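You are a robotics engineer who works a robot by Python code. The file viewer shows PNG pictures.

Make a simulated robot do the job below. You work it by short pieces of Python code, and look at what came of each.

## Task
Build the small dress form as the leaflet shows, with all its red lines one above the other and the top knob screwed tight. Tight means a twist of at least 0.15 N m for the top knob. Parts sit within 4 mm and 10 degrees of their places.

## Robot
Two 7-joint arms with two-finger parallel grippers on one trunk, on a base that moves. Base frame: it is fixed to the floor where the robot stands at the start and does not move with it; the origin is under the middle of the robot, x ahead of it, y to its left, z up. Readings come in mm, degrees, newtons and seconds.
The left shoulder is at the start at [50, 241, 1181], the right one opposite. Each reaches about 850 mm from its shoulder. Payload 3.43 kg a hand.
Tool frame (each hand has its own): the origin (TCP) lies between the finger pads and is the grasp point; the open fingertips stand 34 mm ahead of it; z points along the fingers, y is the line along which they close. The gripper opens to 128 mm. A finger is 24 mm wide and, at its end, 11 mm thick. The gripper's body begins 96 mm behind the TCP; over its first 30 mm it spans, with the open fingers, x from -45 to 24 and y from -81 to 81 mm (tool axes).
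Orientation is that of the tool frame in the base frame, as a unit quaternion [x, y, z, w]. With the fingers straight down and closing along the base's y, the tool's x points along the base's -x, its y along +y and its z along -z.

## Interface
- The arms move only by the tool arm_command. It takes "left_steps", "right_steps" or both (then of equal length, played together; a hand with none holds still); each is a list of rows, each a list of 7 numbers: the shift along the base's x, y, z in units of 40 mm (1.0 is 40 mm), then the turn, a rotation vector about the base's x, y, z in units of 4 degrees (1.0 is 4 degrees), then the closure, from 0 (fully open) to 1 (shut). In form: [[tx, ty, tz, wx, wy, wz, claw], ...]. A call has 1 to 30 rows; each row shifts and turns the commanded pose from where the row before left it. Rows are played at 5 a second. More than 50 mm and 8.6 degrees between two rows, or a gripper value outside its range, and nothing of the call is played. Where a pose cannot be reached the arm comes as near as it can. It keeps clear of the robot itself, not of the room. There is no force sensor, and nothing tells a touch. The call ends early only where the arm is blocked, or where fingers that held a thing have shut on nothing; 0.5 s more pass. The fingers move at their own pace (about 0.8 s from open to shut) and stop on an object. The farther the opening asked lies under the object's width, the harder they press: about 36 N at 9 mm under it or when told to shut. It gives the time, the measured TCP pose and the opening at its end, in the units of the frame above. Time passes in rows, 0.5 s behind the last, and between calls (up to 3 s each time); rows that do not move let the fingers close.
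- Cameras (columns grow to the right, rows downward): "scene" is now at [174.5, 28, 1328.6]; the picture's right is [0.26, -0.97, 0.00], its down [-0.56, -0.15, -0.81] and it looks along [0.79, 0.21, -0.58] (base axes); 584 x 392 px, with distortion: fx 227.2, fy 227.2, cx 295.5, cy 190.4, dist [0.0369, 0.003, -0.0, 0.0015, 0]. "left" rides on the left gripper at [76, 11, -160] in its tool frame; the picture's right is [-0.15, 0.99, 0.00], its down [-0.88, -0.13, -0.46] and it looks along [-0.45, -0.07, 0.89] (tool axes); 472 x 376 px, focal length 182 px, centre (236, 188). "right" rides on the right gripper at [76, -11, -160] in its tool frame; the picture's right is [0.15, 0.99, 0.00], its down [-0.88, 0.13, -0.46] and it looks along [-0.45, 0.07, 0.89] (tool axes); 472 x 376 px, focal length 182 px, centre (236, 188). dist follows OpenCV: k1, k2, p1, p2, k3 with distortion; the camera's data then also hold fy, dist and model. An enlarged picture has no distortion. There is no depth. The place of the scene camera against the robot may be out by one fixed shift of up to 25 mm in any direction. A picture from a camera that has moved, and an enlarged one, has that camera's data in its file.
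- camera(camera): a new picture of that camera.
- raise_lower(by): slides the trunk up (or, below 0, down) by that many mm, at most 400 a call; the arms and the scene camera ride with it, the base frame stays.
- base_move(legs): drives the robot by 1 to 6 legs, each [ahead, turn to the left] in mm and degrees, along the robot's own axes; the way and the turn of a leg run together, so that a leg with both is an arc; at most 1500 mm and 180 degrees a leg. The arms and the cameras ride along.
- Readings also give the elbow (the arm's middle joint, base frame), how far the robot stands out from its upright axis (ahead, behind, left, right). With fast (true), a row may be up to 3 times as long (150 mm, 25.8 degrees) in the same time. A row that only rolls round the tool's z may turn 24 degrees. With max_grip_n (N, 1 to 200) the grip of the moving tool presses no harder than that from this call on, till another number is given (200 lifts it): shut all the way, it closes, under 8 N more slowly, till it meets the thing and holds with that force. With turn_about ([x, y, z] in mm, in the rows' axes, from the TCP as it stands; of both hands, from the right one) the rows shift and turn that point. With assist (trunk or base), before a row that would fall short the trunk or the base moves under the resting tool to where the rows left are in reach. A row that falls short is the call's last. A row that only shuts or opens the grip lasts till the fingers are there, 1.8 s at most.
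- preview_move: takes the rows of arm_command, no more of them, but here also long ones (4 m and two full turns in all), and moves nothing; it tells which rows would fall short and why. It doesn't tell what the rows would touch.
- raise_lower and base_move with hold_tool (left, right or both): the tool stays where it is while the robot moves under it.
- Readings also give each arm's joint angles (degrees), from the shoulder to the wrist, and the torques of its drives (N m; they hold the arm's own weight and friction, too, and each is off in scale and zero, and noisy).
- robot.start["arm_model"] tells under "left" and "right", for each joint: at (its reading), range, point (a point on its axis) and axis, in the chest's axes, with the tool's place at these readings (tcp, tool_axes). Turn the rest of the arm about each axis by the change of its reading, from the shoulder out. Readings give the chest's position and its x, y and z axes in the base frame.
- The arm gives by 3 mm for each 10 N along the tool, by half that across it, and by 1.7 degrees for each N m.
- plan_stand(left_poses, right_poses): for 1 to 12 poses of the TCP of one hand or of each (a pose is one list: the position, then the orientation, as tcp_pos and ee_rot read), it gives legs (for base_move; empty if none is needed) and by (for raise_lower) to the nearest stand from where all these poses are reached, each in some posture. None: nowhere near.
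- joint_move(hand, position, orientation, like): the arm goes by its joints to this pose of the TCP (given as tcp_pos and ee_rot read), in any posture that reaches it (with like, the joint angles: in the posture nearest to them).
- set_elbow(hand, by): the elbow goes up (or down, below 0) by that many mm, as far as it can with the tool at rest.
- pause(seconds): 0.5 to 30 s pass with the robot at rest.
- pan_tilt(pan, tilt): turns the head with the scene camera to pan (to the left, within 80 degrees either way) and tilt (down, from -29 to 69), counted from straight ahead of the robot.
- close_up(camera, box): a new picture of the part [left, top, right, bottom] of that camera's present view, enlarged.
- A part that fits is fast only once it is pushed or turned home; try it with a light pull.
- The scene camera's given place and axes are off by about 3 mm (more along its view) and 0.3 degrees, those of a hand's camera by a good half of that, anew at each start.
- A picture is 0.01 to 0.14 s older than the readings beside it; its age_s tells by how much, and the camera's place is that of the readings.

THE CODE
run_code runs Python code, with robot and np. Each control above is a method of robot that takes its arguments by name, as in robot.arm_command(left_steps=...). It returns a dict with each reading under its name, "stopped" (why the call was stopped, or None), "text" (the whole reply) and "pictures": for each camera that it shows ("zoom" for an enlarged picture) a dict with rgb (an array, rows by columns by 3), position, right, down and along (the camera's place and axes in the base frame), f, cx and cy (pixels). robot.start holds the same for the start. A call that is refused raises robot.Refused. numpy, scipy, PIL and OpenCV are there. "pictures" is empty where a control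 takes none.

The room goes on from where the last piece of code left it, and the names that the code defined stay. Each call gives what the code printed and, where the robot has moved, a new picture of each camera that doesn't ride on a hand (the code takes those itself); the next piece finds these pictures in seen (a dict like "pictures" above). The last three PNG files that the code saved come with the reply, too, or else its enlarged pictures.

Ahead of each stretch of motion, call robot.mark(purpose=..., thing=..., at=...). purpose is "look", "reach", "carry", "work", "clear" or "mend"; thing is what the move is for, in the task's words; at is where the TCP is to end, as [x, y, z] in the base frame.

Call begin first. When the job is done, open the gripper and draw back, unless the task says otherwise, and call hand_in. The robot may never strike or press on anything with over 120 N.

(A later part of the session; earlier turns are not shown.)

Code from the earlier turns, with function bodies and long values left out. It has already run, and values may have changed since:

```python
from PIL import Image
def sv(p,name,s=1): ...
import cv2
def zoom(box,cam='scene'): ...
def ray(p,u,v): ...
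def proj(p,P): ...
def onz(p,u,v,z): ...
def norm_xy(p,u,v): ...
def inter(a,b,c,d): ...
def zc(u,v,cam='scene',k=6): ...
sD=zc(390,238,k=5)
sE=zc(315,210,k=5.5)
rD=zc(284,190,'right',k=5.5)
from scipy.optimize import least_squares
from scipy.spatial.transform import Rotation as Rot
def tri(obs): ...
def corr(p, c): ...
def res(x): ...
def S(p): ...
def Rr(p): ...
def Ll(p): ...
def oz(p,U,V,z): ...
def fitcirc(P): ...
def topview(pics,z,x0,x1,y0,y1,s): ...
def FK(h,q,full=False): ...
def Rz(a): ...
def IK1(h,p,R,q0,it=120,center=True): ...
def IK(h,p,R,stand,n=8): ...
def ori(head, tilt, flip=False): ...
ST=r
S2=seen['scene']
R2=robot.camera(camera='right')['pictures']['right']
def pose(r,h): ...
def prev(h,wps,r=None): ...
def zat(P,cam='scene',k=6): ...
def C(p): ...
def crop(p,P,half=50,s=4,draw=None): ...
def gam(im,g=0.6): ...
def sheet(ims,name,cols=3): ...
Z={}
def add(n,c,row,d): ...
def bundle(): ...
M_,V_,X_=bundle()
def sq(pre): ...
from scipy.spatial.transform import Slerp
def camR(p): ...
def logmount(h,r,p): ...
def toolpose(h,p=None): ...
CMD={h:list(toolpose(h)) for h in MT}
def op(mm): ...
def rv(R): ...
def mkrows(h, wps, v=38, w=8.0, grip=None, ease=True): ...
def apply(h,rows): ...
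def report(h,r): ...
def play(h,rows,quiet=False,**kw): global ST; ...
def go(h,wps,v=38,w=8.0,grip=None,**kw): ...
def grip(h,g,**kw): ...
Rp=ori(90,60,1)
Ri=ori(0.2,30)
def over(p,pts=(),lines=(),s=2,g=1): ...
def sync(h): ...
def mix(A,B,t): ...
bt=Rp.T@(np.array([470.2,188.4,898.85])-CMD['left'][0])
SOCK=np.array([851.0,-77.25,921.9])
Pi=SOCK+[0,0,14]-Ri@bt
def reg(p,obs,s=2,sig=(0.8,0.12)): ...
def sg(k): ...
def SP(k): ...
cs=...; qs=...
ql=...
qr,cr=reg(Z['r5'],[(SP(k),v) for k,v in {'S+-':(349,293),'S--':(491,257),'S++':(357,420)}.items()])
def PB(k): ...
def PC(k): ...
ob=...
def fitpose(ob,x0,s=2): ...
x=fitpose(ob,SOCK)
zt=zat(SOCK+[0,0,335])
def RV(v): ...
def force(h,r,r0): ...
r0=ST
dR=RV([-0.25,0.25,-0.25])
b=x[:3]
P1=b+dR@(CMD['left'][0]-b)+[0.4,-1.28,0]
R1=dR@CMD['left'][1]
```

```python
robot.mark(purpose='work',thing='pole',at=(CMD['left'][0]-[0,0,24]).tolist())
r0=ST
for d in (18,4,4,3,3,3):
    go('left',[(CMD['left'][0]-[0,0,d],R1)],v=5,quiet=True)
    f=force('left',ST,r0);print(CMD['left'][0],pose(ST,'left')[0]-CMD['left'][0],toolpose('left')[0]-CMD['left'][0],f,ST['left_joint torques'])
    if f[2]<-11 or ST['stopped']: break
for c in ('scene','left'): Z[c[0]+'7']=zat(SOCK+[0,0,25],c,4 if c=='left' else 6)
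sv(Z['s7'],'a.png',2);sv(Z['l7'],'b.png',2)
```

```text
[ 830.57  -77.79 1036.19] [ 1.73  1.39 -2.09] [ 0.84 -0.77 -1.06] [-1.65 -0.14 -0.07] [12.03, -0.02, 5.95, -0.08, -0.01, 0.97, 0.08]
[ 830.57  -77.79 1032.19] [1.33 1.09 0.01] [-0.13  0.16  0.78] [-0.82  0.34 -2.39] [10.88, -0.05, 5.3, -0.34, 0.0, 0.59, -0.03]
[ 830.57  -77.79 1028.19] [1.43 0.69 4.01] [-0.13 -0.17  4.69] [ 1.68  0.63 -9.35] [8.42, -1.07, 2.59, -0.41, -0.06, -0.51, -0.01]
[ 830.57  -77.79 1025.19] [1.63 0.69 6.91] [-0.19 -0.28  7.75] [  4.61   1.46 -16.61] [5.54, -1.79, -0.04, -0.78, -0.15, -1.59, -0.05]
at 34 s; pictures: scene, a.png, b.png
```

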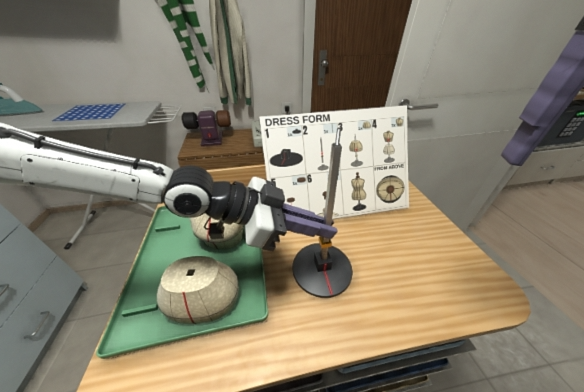

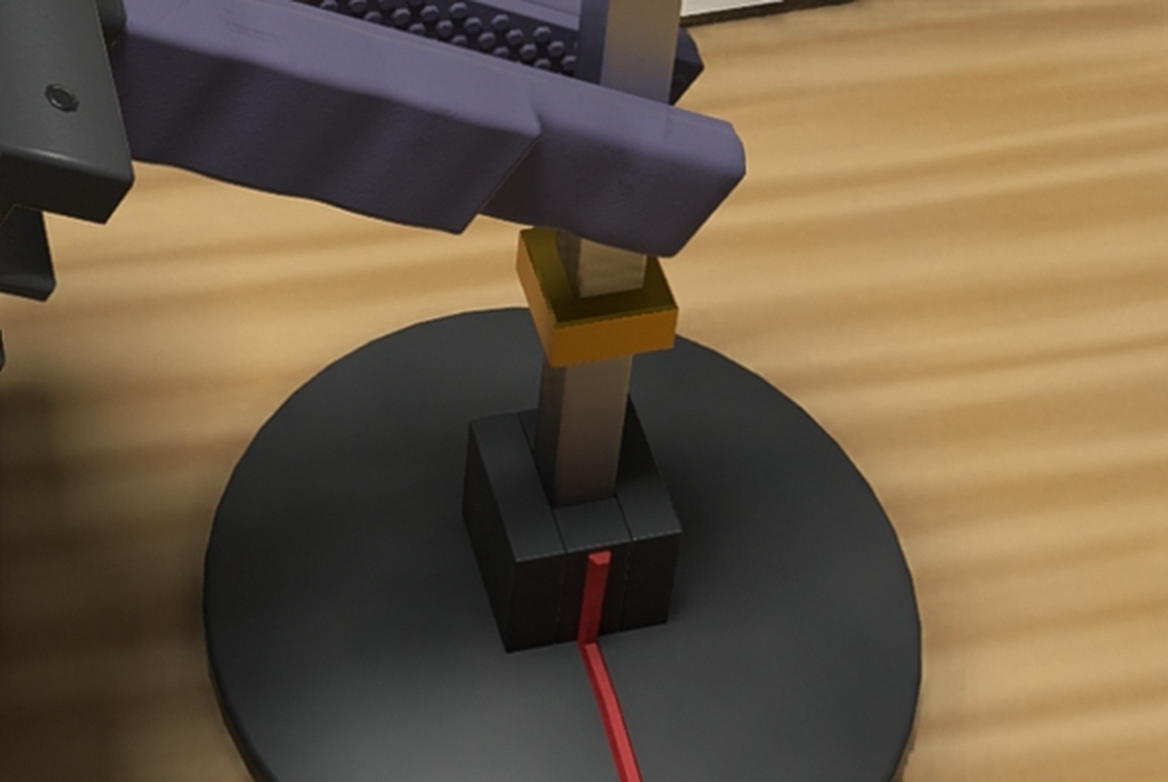

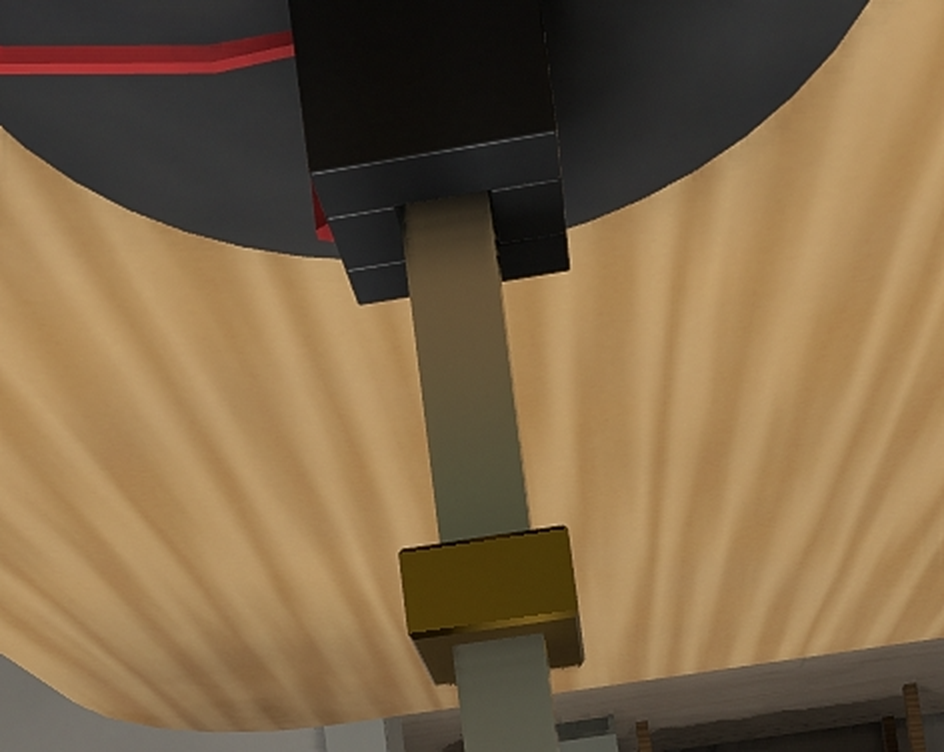

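```python
qs,cs=reg(Z['s7'],[(SP(k),v) for k,v in {'S--':(515,561),'S+-':(681,530),'S-+':(470,421),'s--':(552,508),'s+-':(616,497)}.items()])
ql,cl=reg(Z['l7'],[(SP(k),v) for k,v in {'S--':(310,173),'S-+':(555,131),'S++':(569,269),'S+-':(359,305)}.items()])
print(fitpose([(qs,PC('--'),557,326),(qs,PC('+-'),678,306),(qs,PC('-+'),520,230),(ql,PC('--'),409,636),(ql,PC('-+'),578,614),(qs,sg('--')*6+[0,0,30],555,508),(qs,sg('+-')*6+[0,0,30],616,497)],SOCK)-np.r_[SOCK,0,0,0])
P=CMD['left'][0].copy();P[2]=1037
go('left',[(P,R1)],v=5);print(force('left',ST,r0))
for c in ('scene','left'): Z[c[0]+'8']=zat(SOCK+[0,0,25],c,4 if c=='left' else 6)
sv(Z['s8'],'a.png',2);sv(Z['l8'],'b.png',2)
```

```text
reg s [ 0.08  0.1  -0.2  -0.02  0.01  0.01] 1.9
reg l [ 0.12 -2.19 -0.29  0.19  0.    0.02] 6.4
rms 0.6373249767380872
[  0.39  -1.2  -28.97  -0.47  -0.46  -0.8 ]
left t 35.3 stopped None {"left joints allow a turn about the tool's z of": [160.0, -240.0]} cmd [ 830.57  -77.79 1037.  ] open 11.0
  read-cmd [ 1.33 -0.01 -2.4 ] [-0.06 -0.1   0.13]  cam-cmd [ 0.72 -0.25 -1.24] [-0.07 -0.15  0.31]
  q [105.5, 48.8, -123.9, 117.4, 95.1, -5.9, -6.0] tq [11.81, 1.2, 6.83, 0.23, -0.03, 1.06, 0.0] chest [675.9, -523.4, 1229.0]
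[-5.15 -0.9   2.64]
at 35 s; pictures: scene, a.png, b.png
```

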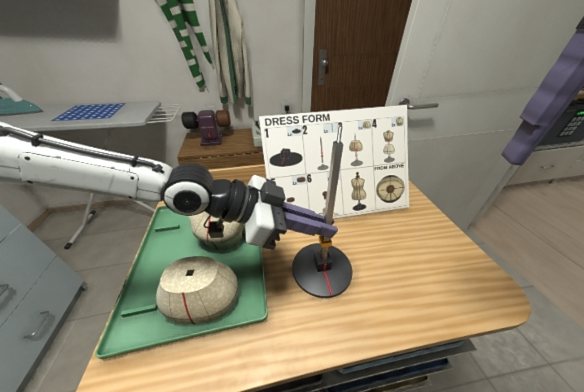

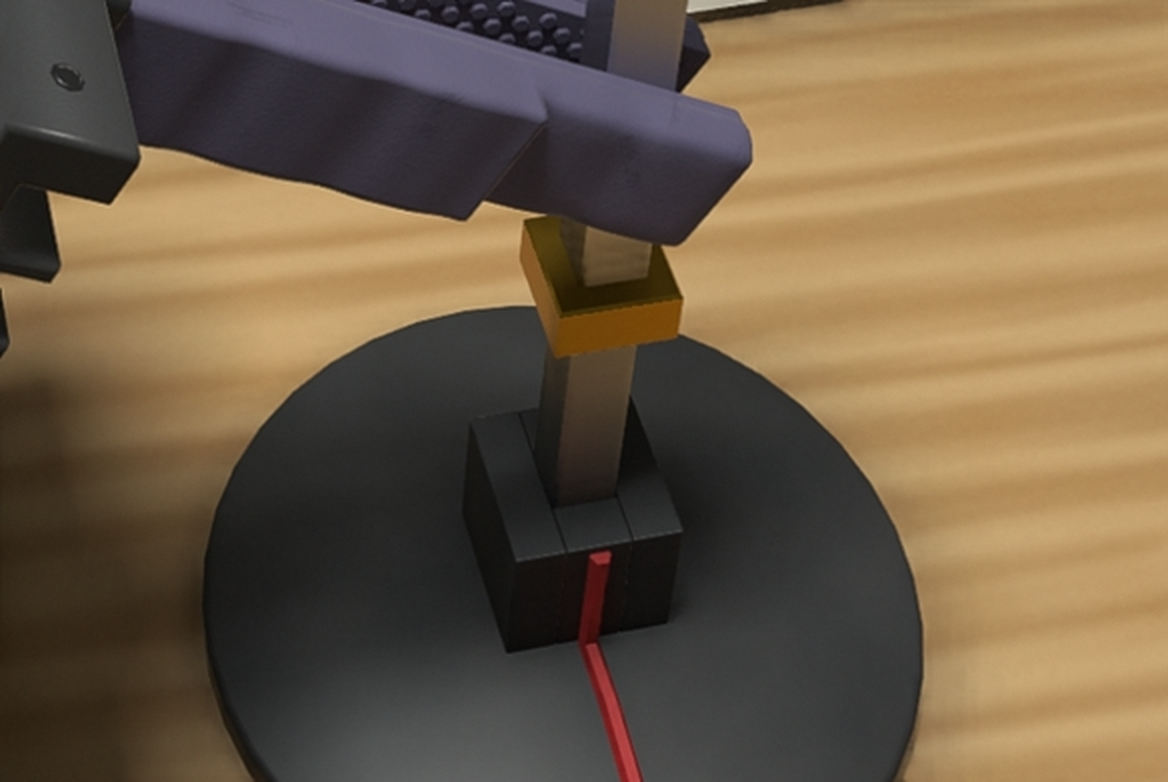

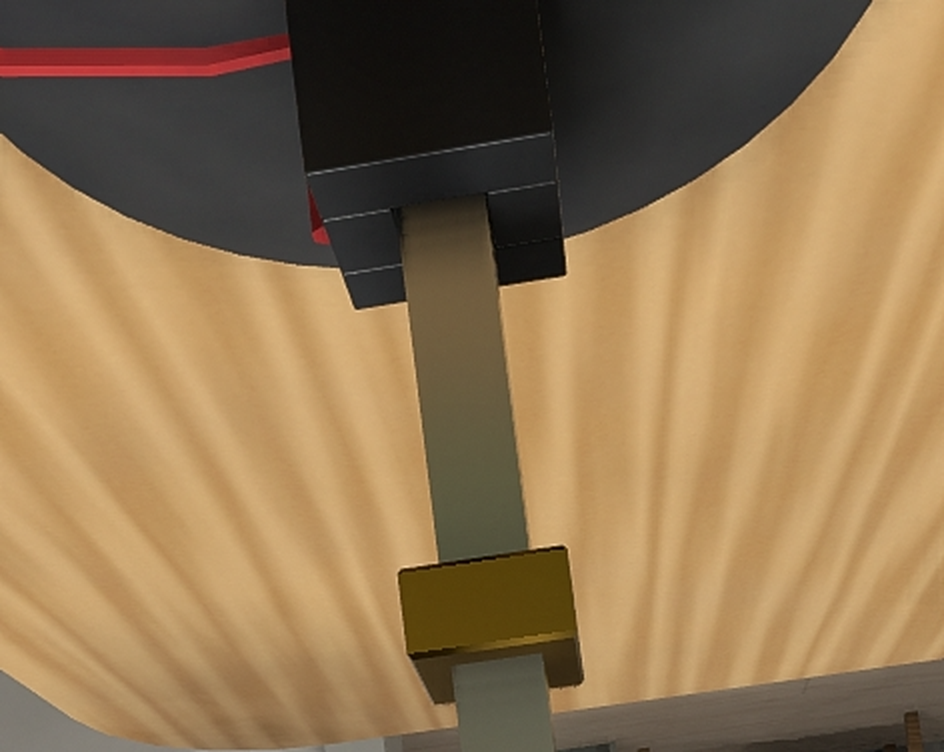

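```python
za=zc(362,150);zb=zc(362,192);za['cam']=zb['cam']='s'
zw=zoom([250,100,430,230])
src=np.float32([norm_xy(zw,U/2,V/2) for U,V in [(131,170),(968,101),(984,632),(200,750)]])
rays=[np.r_[a,1] for a in src]
A=np.array([rays[1],-rays[2],rays[3]]).T;l=np.linalg.solve(A,rays[0]);Pq=[rays[0],l[0]*rays[1],l[1]*rays[2],l[2]*rays[3]]
asp=np.linalg.norm(Pq[1]-Pq[0])/np.linalg.norm(Pq[3]-Pq[0]);print(asp)
H=2000;W=int(H*asp)
Hm=cv2.getPerspectiveTransform(np.float32([[0,0],[W,0],[W,H],[0,H]]),src)
def warp(z):
    K=np.array([[z['f'],0,z['cx']-.5],[0,z['f'],z['cy']-.5],[0,0,1]])
    return cv2.warpPerspective(z['rgb'],K@Hm,(W,H),flags=cv2.INTER_CUBIC|cv2.WARP_INVERSE_MAP)
a=warp(za);b=warp(zb);q=W//4
sheet([a[:1000,2*q+150:3*q-150],a[:1000,3*q+150:4*q-150],gam(b[1000:,2*q+150:3*q-150],0.7)],'a.png')
```

```text
1.5335108
at 35 s; pictures: a.png
```

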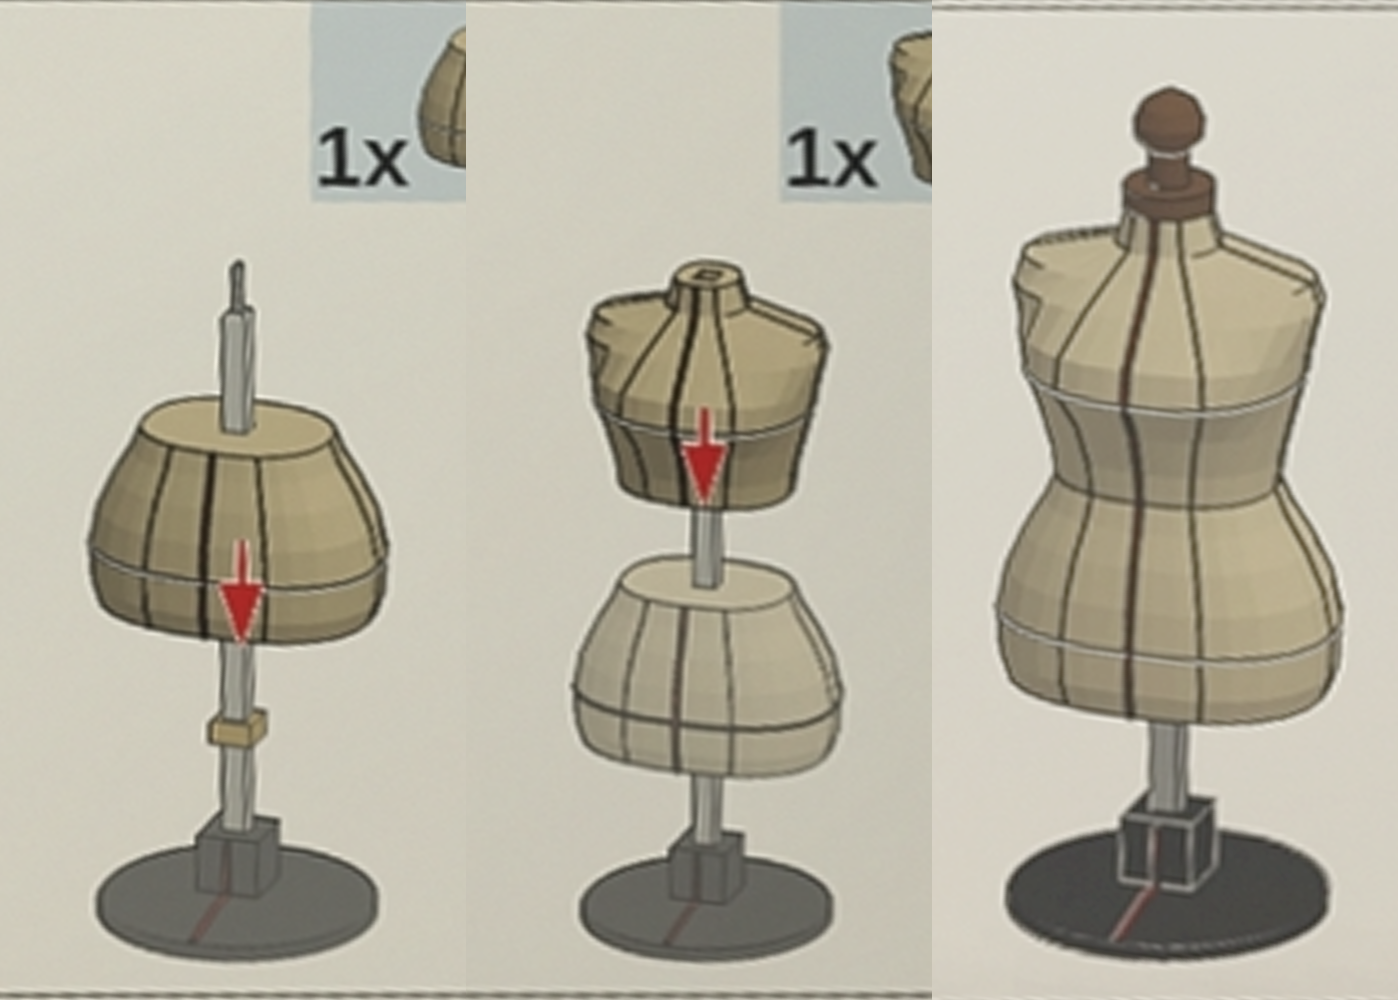

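```python
P=CMD['left'][0].copy()
go('left',[([P[0]-0.4,P[1],1033],R1,4),([P[0]-1.6,P[1],1019.5],R1,4)]);print(force('left',ST,r0))
for c in ('scene','left'): Z[c[0]+'9']=zat(SOCK+[0,0,25],c,4 if c=='left' else 6)
sv(Z['s9'],'a.png',2);sv(Z['l9'],'b.png',2)
```

```text
!! time_s: 36.8
left_tcp_pos: [833.2, -77.8, 1031.9]
left_ee_rot: [0.001, 0.861, 0.002, 0.508]
left_opening: 11.3
left_joint angles: [104.2, 49.1, -124.0, 117.4, 91.2, -4.3, -3.9]
left_joint torques: [2.04, -1.02, -2.55, -0.45, -0.03, -3.23, 0.0]
left_elbow: [351.7, -96.7, 1269.6]
right_tcp_pos: [1078.5, -217.3, 1254.6]
right_ee_rot: [-0.549, 0.836, 0.001, 0.001]
right_opening: 127.9
right_joint angles: [121.1, 42.9, -86.5, 86.3, -67.1, 115.2, -130.7]
right_joint torques: [10.18, -4.86, 2.77, -0.46, 0.2, 0.06, 0.03]
right_elbow: [1181.6, -466.1, 1355.0]
left joints allow a turn about the tool's z of: [360.0, -240.0]
trunk travel left (down, up): [-401.0, 0.0]
robot x, y, heading: [674.8, -526.9, 66.5]
stands out: [502.0, 280.0, 535.0, 502.0]
chest position: [674.9, -526.6, 1228.7]
chest axes: [[0.3991, 0.9169, 0.0019], [-0.9169, 0.3991, -0.0001], [-0.0009, -0.0017, 1.0]]
head pan, tilt: [11.9, 38.1]
left t 36.8 stopped None {"left joints allow a turn about the tool's z of": [360.0, -240.0]} cmd [ 828.97  -77.79 1019.5 ] open 11.3
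  read-cmd [ 4.23 -0.01 12.4 ] [ 0.5  -1.33  0.07]  cam-cmd [ 1.26  0.15 13.09] [ 0.55 -1.32  0.27]
  q [104.2, 49.1, -124.0, 117.4, 91.2, -4.3, -3.9] tq [2.04, -1.02, -2.55, -0.45, -0.03, -3.23, 0.0] chest [674.9, -526.6, 1228.7]
[  0.55   0.22 -21.46]
at 37 s; pictures: scene, a.png, b.png
```

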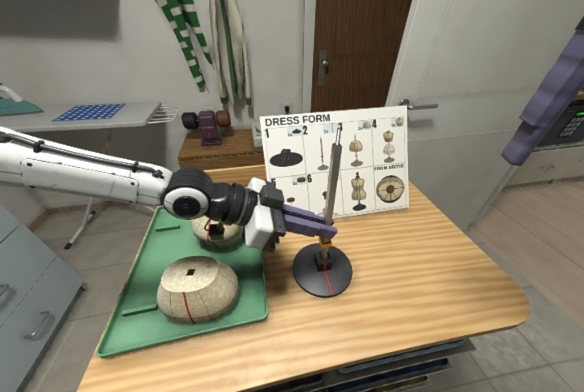

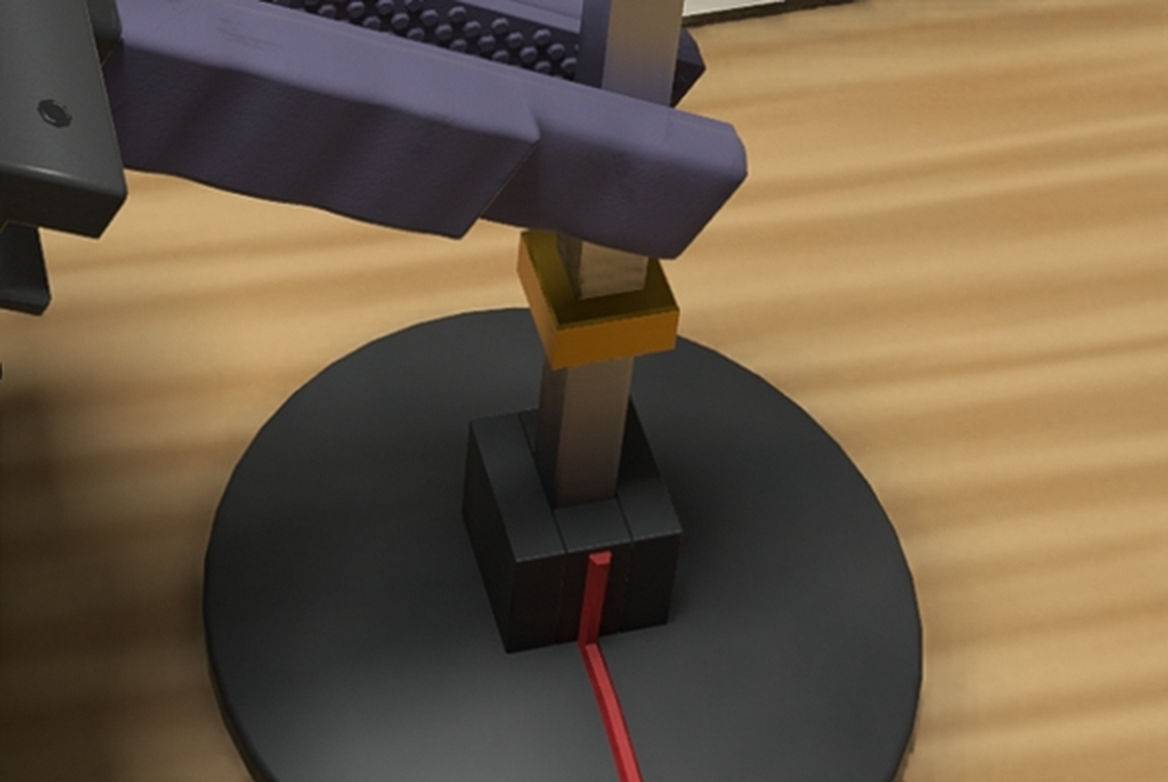

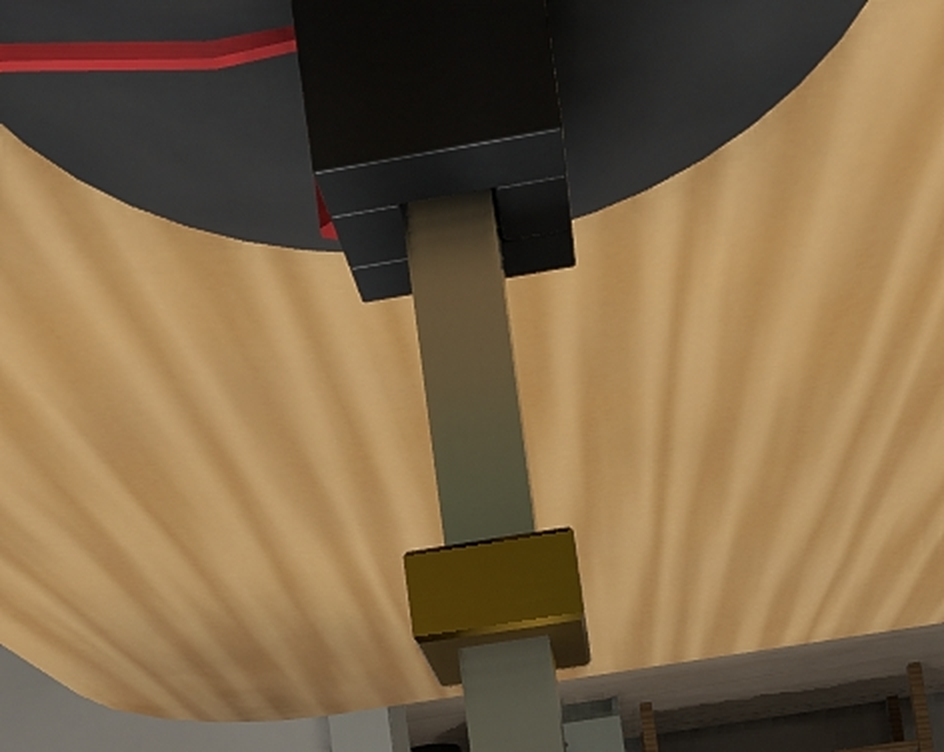

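```python
go('left',[([830.3,-77.79,1032.5],R1,7)])
HIP=np.array([585.24,-95.62,880.7]);HY=-9.4;CHE=np.array([619.43,64.31,880.7]);CY=-22.8
def planeview(q,O,ex,ez,x0,x1,z0,z1,s=4,step=10):
    xs=np.arange(x0,x1,1/s);zs=np.arange(z1,z0,-1/s);X,Zz=np.meshgrid(xs,zs)
    P=np.array(O)+X.reshape(-1,1)*np.array(ex)+Zz.reshape(-1,1)*np.array(ez);uv=proj(q,P)-.5
    im=cv2.remap(gam(q['rgb'],.75),uv[:,0].reshape(X.shape).astype(np.float32),uv[:,1].reshape(X.shape).astype(np.float32),cv2.INTER_CUBIC);g=im.copy()
    for x in range(int(np.ceil(x0/step))*step,int(x1),step):
        c=int(round((x-x0)*s));cv2.line(g,(c,0),(c,im.shape[0]),(0,0,255) if x else (255,0,255),1)
    for z in range(int(np.ceil(z0/step))*step,int(z1),step):
        r=int(round((z1-z)*s));cv2.line(g,(0,r),(im.shape[1],r),(0,0,255),1)
    im=cv2.addWeighted(im,.65,g,.35,0)
    for x in range(int(np.ceil(x0/step))*step,int(x1),step): cv2.putText(im,str(x),(int((x-x0)*s)+1,10),0,0.35,(255,255,0),1)
    for z in range(int(np.ceil(z0/step))*step,int(z1),step): cv2.putText(im,str(z),(1,int((z1-z)*s)-2),0,0.35,(255,255,0),1)
    return im
ez=[0,0,1];eh=Rz(HY)@[0,-1,0];ec=Rz(CY)@[0,-1,0]
sheet([planeview(corr(sD,M_['s0']),HIP,eh,ez,-70,70,-20,130),planeview(corr(rD,M_['r']),HIP,eh,ez,-70,70,-20,130),planeview(corr(sE,M_['s0']),CHE,ec,ez,-70,70,-20,130),planeview(C(Z['l3','chestW']),CHE,ec,ez,-70,70,-20,130)],'a.png',2)
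sheet([planeview(C(Z['r','hipW']),HIP,eh,ez,-70,70,-20,130),planeview(C(Z['r','chestW']),CHE,ec,ez,-70,70,-20,130)],'b.png',2)
```

```text
left t 37.7 stopped None {"left joints allow a turn about the tool's z of": [360.0, -240.0]} cmd [ 830.3   -77.79 1032.5 ] open 11.3
  read-cmd [ 3.4   1.29 -0.6 ] [ 0.19 -0.66  0.15]  cam-cmd [2.33 0.35 0.2 ] [ 0.19 -0.77  0.29]
  q [104.2, 49.1, -123.3, 117.4, 91.9, -5.5, -4.0] tq [11.11, 0.15, 5.01, 0.29, 0.06, 0.41, 0.07] chest [677.1, -524.7, 1229.6]
at 38 s; pictures: scene, a.png, b.png
```

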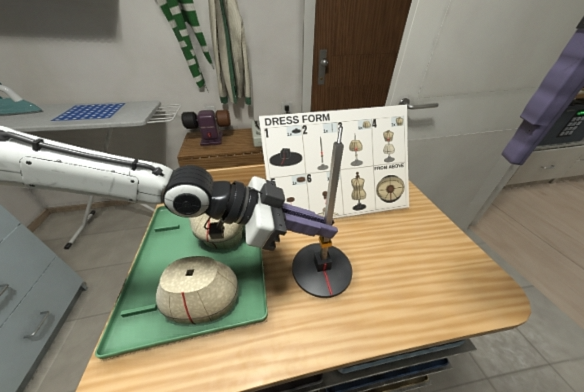

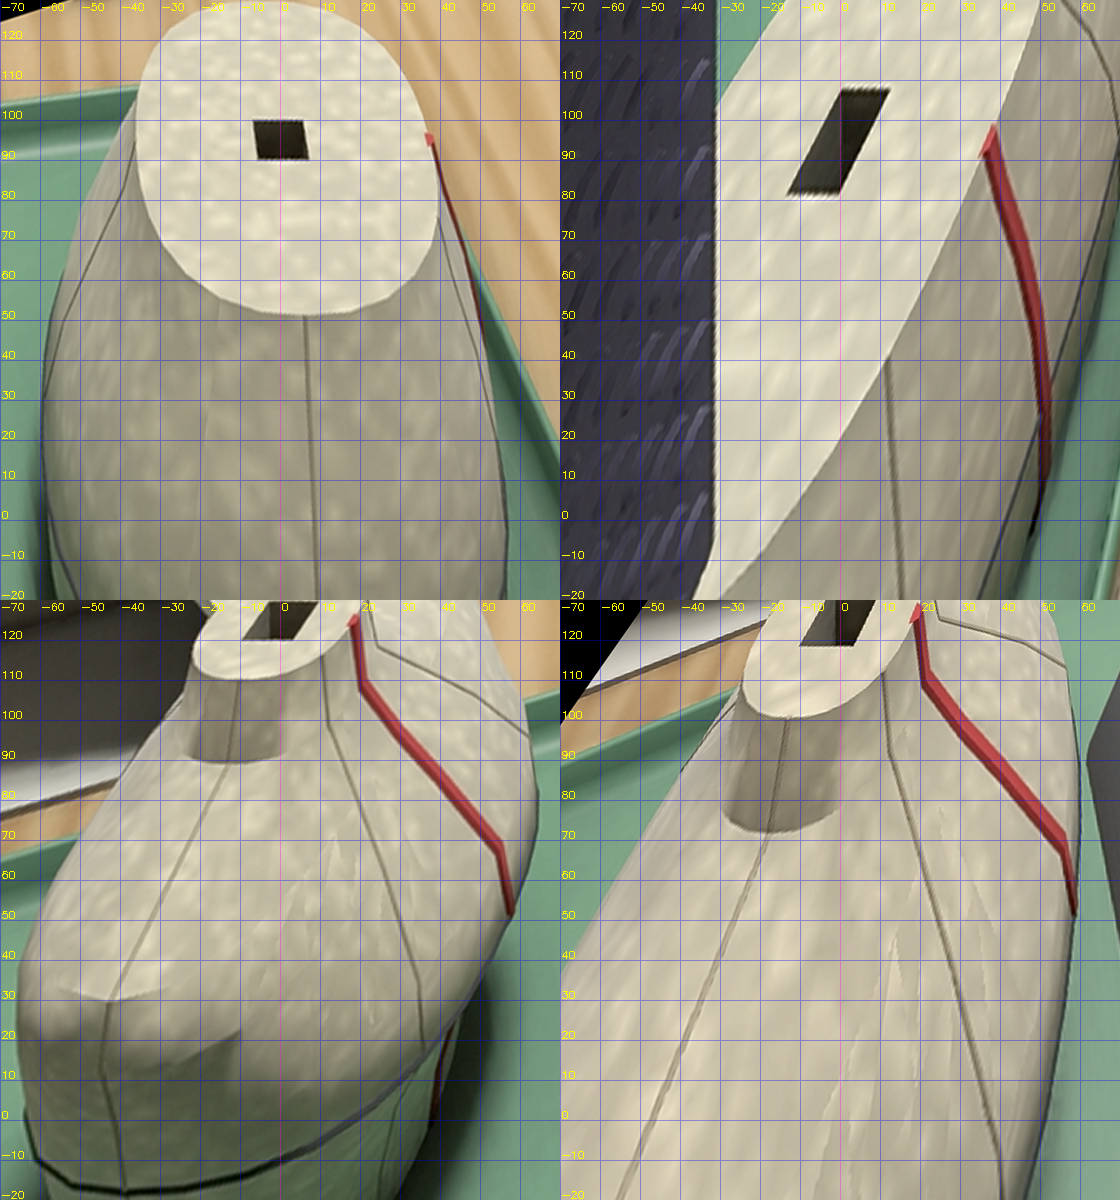

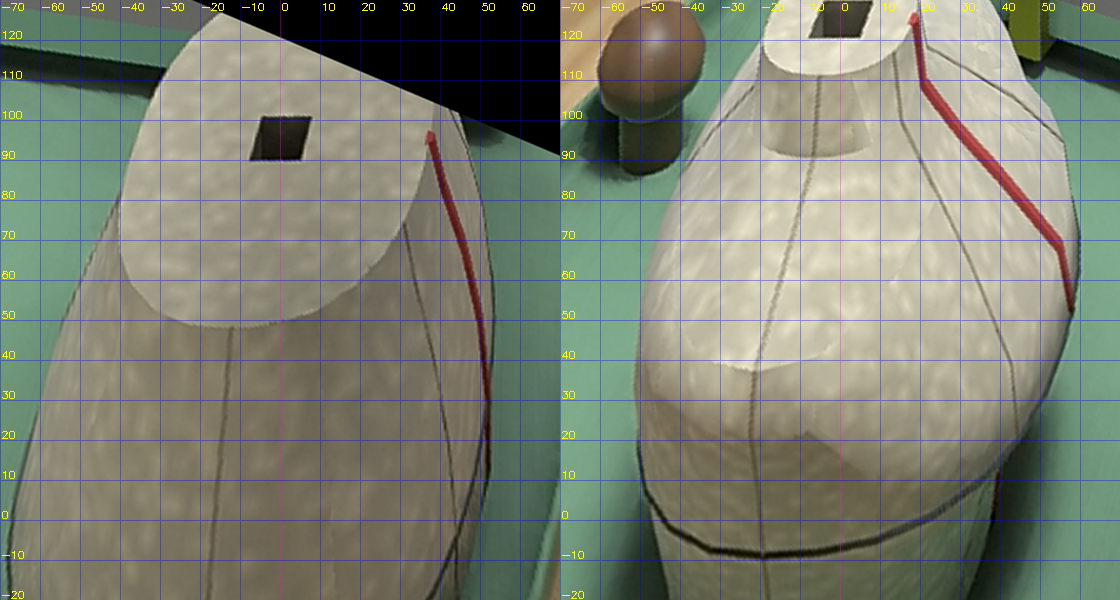

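```python
Rh=ori(HY,35);Ph=HIP+[0,1.0,30]-4*eh-12*Rh[:,2];print(Ph)
Rt=ori(0.2,35);ht=Rh.T@(HIP+[0,1,0]-Ph);Pt=SOCK+[0,0,305+20]-Rt@ht;print(Pt)
print(prev('left',[([780,-78,1050],R1),(Ph+[0,0,120],Rh),(Ph,Rh),(Ph+[0,0,140],Rh),([700,-80,1290],Rt),(Pt,Rt),(Pt-[0,0,265],Rt)]))
```

```text
[576.2  -89.07 917.58]
[ 841.16  -73.28 1283.78]
every row is in reach
at 38 s; pictures: scene
```

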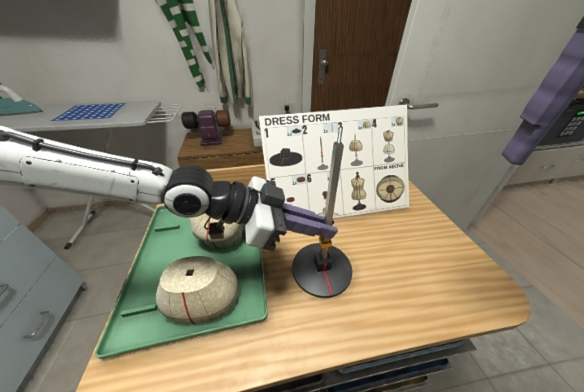

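```python
robot.mark(purpose='clear',thing='pole',at=[780,-78,1050])
grip('left',op(36),quiet=True)
robot.mark(purpose='reach',thing='hips of the dress form',at=Ph.tolist())
go('left',[([775,-78,1048],R1,28),(Ph+[25,0,115],Rh),(Ph+[0,0,85],Rh,28),(Ph+[0,0,38],Rh,22)],grip=0.)
p=robot.camera(camera='left')['pictures']['left'];p['cam']='l';sv(p,'a.png',2)
z=zat(HIP+[0,0,50],'left',2.2);Z['l10']=z
Image.fromarray(planeview(C(z),HIP,eh,ez,-100,100,-30,130,5)).save('b.png')
Z['s10']=zat(SOCK+[0,0,295]);Z['r10']=zat(SOCK+[0,0,295],'right')
sheet([Z['s10']['rgb'],Z['r10']['rgb']],'c.png',2)
```

```text
left t 41.0 stopped None {"left joints allow a turn about the tool's z of": [80.0, -260.0]} cmd [576.2  -89.07 955.58] open 127.9
  read-cmd [ 2.2   0.07 -2.78] [-0.05  0.02 -0.2 ]  cam-cmd [ 0.7  -0.15 -2.85] [ 0.04 -0.03 -0.01]
  q [78.0, 90.8, -105.9, 113.9, 143.0, -43.9, -91.6] tq [5.09, 2.54, 5.44, 1.67, 0.58, 0.08, 0.05] chest [676.9, -524.7, 1229.8]
at 41 s; pictures: scene, a.png, b.png, c.png
```

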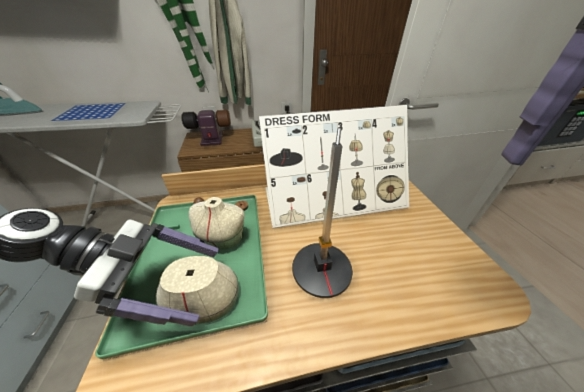

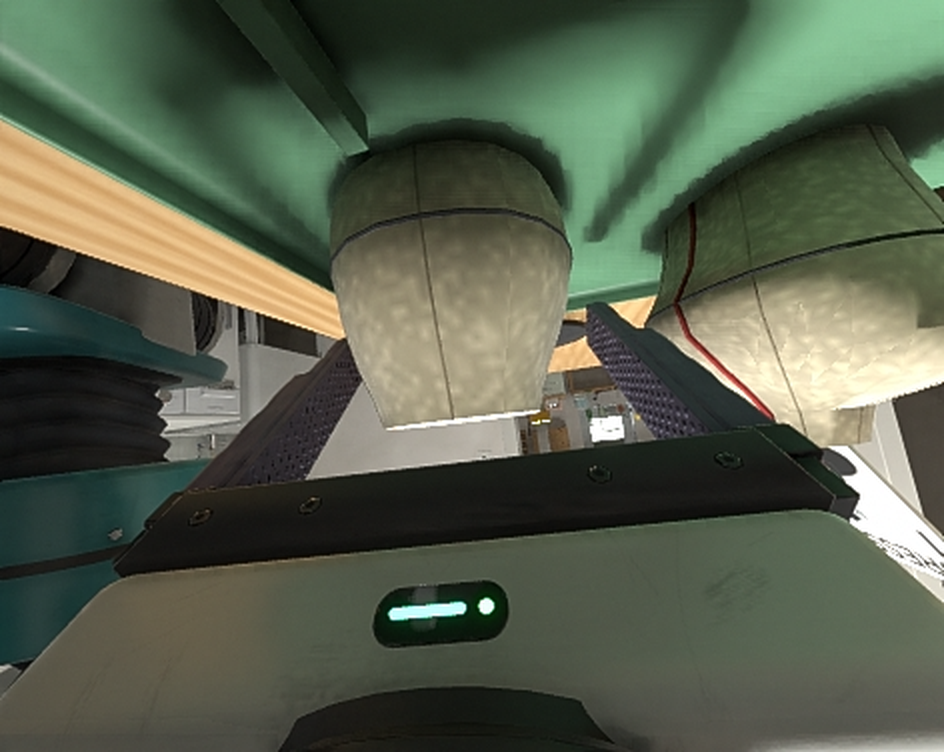

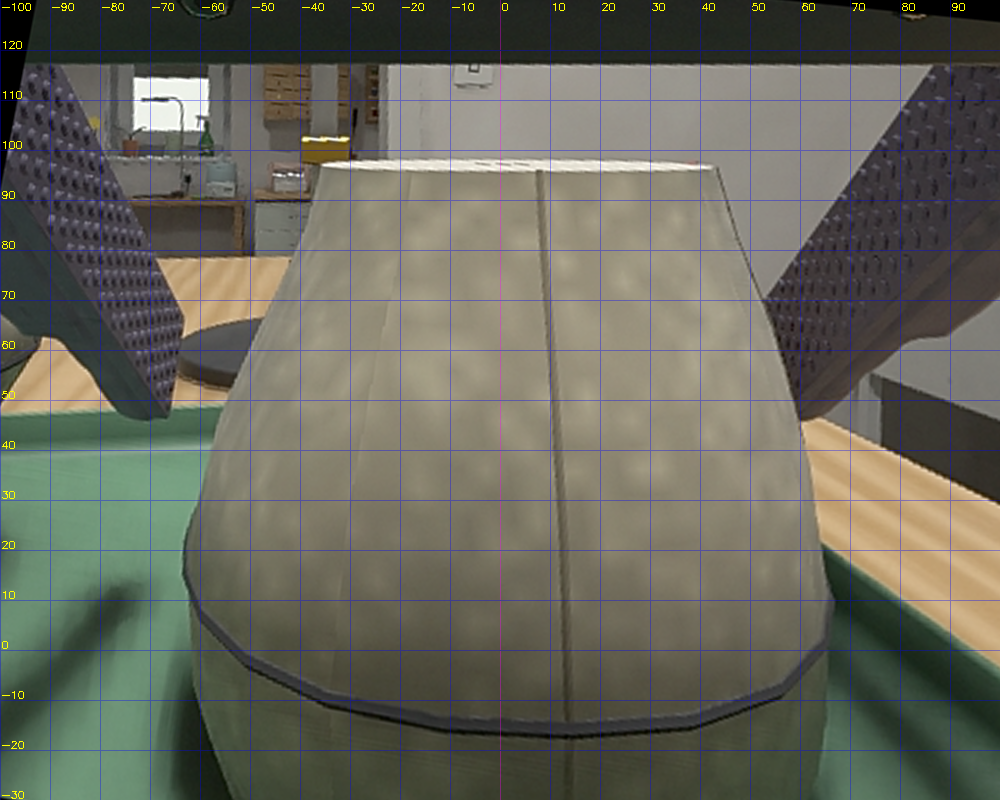

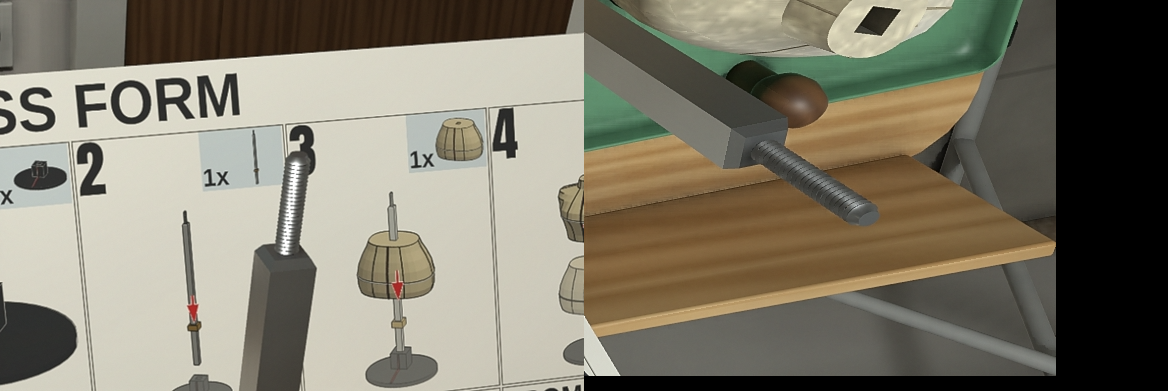

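```python
Z['s10h']=zat(HIP+[0,0,70],'scene',5);Z['r10h']=zat(HIP+[0,0,70],'right',5)
Z['s10b']=zat(SOCK+[0,0,25]);Z['r10b']=zat(SOCK+[0,0,25],'right')
Ph2=CMD['left'][0]+2*eh-[0.7,0,34]
go('left',[(Ph2,Rh)],v=14)
Z['l11a']=zat(HIP+[0,0,40],'left',2.2)
grip('left',op(92))
z=zat(HIP+[0,0,40],'left',2.2);Z['l11']=z
sheet([planeview(C(Z[k]),HIP,eh,ez,-80,80,-40,110,4) for k in ('l11a','l11')],'a.png',2)
Z['s11h']=zat(HIP+[0,0,70],'scene',5);Z['r11h']=zat(HIP+[0,0,70],'right',5)
hp=[X_['h'+k] for k in ('++','+-','--','-+')]
Image.fromarray(over(Z['s11h'],hp)).save('b.png')
sheet([gam(crop(Z[k],SOCK+[0,0,290],80,4)['rgb']) for k in ('s10','r10')],'c.png',2)
```

```text
left t 42.1 stopped None {"left joints allow a turn about the tool's z of": [70.0, -270.0]} cmd [575.17 -91.04 921.58] open 127.8
  read-cmd [1.53 0.54 2.12] [-0.99 -0.16 -0.16]  cam-cmd [0.23 0.57 3.2 ] [-1.17 -0.33 -0.07]
  q [74.4, 87.9, -107.8, 110.5, 147.4, -42.1, -98.2] tq [2.63, 2.58, 2.92, -0.12, -0.9, 0.5, -0.5] chest [676.9, -525.1, 1230.0]
left t 42.9 stopped None {"left joints allow a turn about the tool's z of": [70.0, -270.0]} cmd [575.17 -91.04 921.58] open 109.1
  read-cmd [ 2.13 -0.36  1.42] [-1.37 -0.38 -0.22]  cam-cmd [0.86 0.03 1.48] [-1.34 -0.51 -0.16]
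  q [74.3, 87.8, -107.9, 110.5, 147.9, -42.1, -98.5] tq [3.29, 3.48, 4.0, -1.54, -0.95, 1.01, -0.61] chest [675.1, -525.7, 1229.9]
at 43 s; pictures: scene, a.png, b.png, c.png
```

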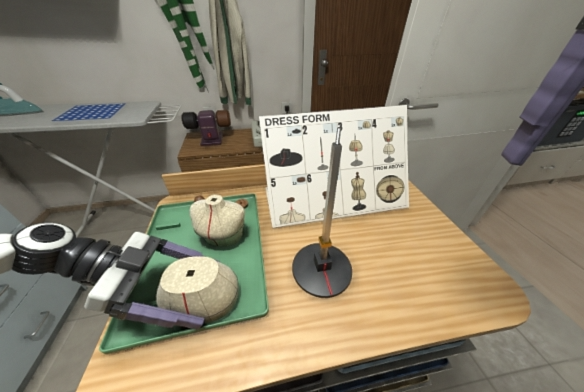

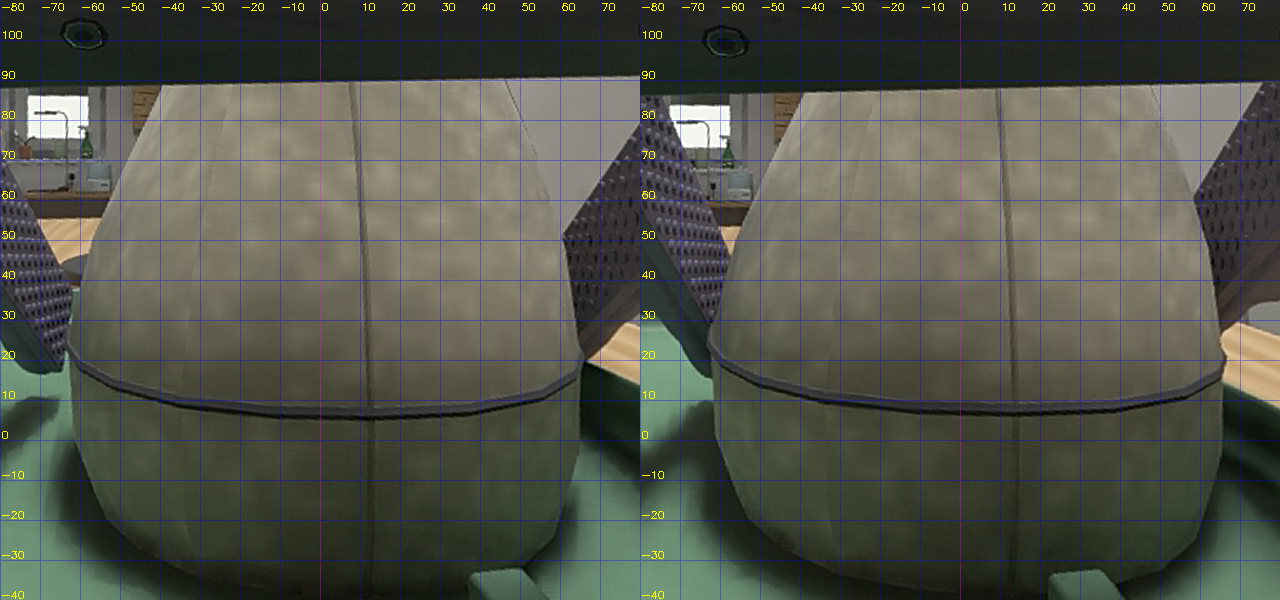

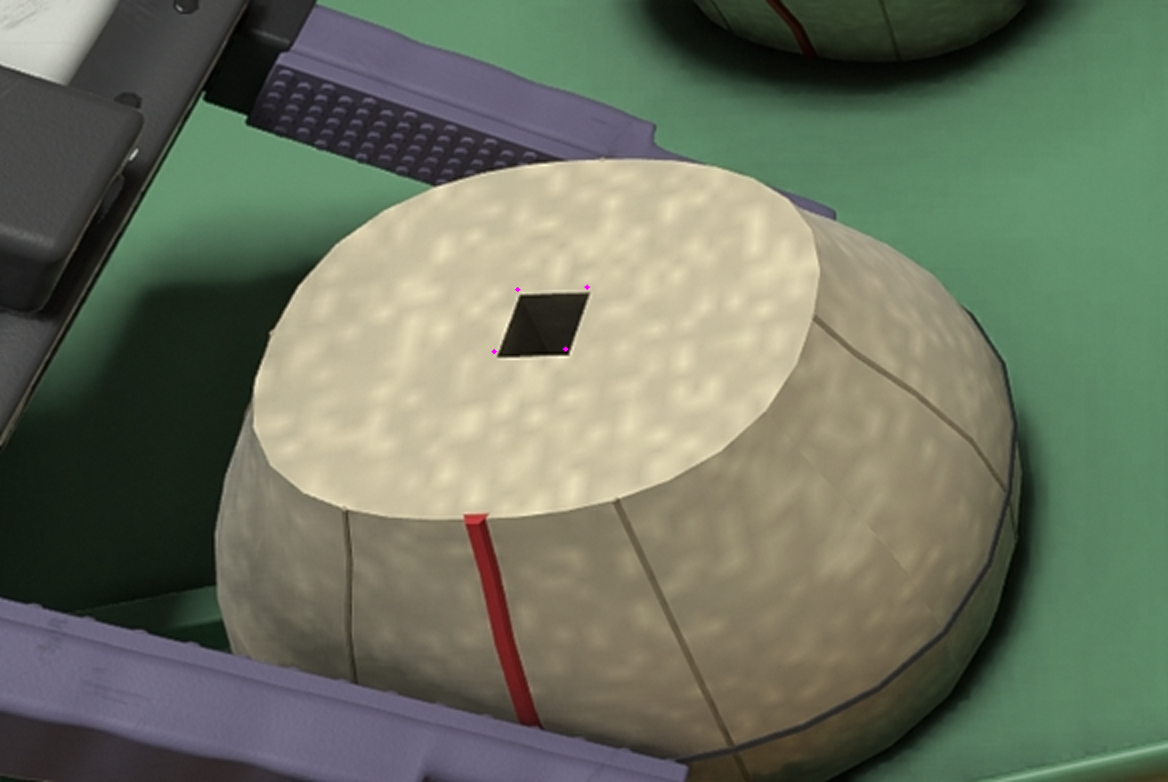

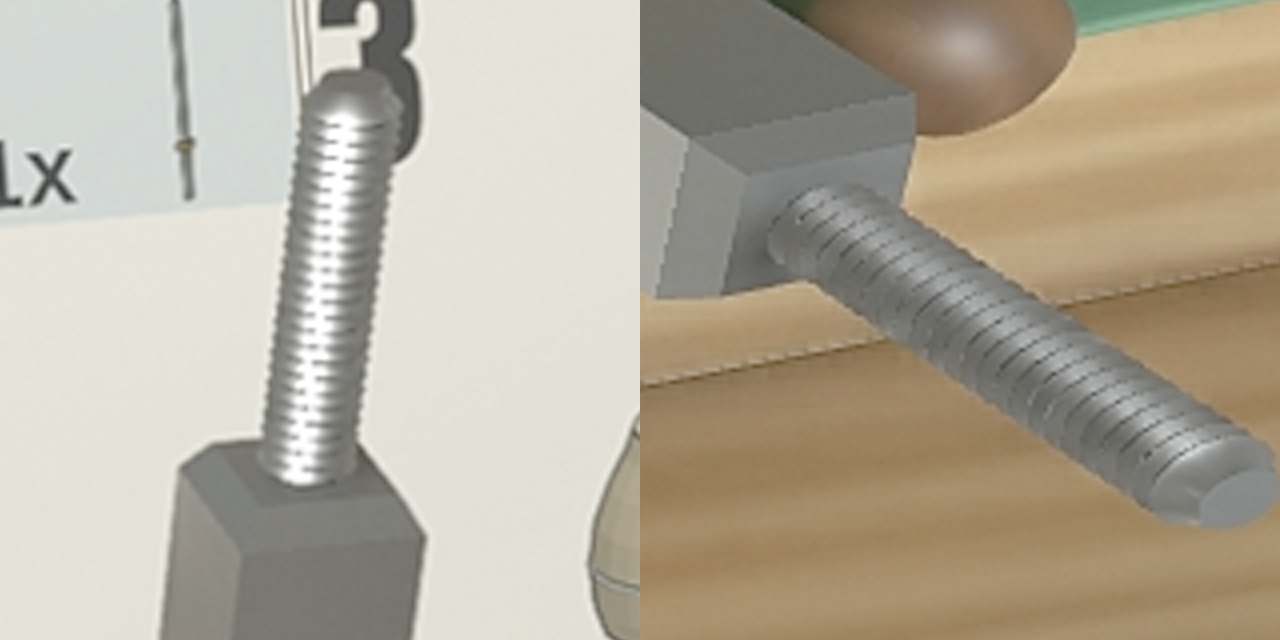

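```python
cS=C(crop(Z['s10'],SOCK+[0,0,290],80,4));cR=C(crop(Z['r10'],SOCK+[0,0,290],80,4))
T=lambda k:sg(k)*6
xt=fitpose([(cS,T('--'),243,557),(cS,T('+-'),426,534),(cS,T('-+'),178,469),(cR,T('+-'),50,138),(cR,T('--'),276,93),(cR,T('++'),16,297)],SOCK+[0,0,277],s=1)
TIP=tri([(cS,712,160),(cR,1200,1000)]);print(xt,TIP);TIP=TIP[0]
ht=Rh.T@(HIP+[0.5,-1,0]-(Ph2+[0,0,4.5]))
Pt=TIP+[0,0,32]-Rt@ht;print(Pt)
robot.mark(purpose='carry',thing='hips of the dress form',at=(Pt-[0,0,277]).tolist())
go('left',[(Ph2+[0,0,25],Rh,12),(Ph2+[5,0,140],Rh,30),([690,-80,Pt[2]-20],mix(Rh,Rt,.8)),([760,Pt[1],Pt[2]],Rt,30),(Pt,Rt,24)])
for c in ('scene','left','right'): Z[c[0]+'12']=zat(TIP+[0,0,50],c,{'scene':3,'left':1.7,'right':1.3}[c])
sv(Z['s12'],'a.png',2);sv(Z['l12'],'b.png',2);sv(Z['r12'],'c.png',2)
```

```text
rms 2.648693289039417
[ 850.82  -77.73 1200.29   -0.75   -0.58    0.51] (array([ 851.02,  -77.61, 1227.65]), array([0.22, 0.22]))
[ 839.67  -73.88 1305.04]
left t 47.3 stopped None {"left joints allow a turn about the tool's z of": [170.0, -200.0]} cmd [ 839.67  -73.88 1305.04] open 109.1
  read-cmd [ 3.63  1.68 -1.64] [-0.15 -0.28 -0.15]  cam-cmd [ 1.49  1.64 -2.03] [-0.13 -0.19  0.06]
  q [112.3, 44.7, -79.2, 102.7, 115.3, -56.3, -2.8] tq [12.3, 0.27, 6.82, -2.36, 0.06, 1.3, 0.02] chest [675.3, -525.1, 1227.6]
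at 47 s; pictures: scene, a.png, b.png, c.png
```

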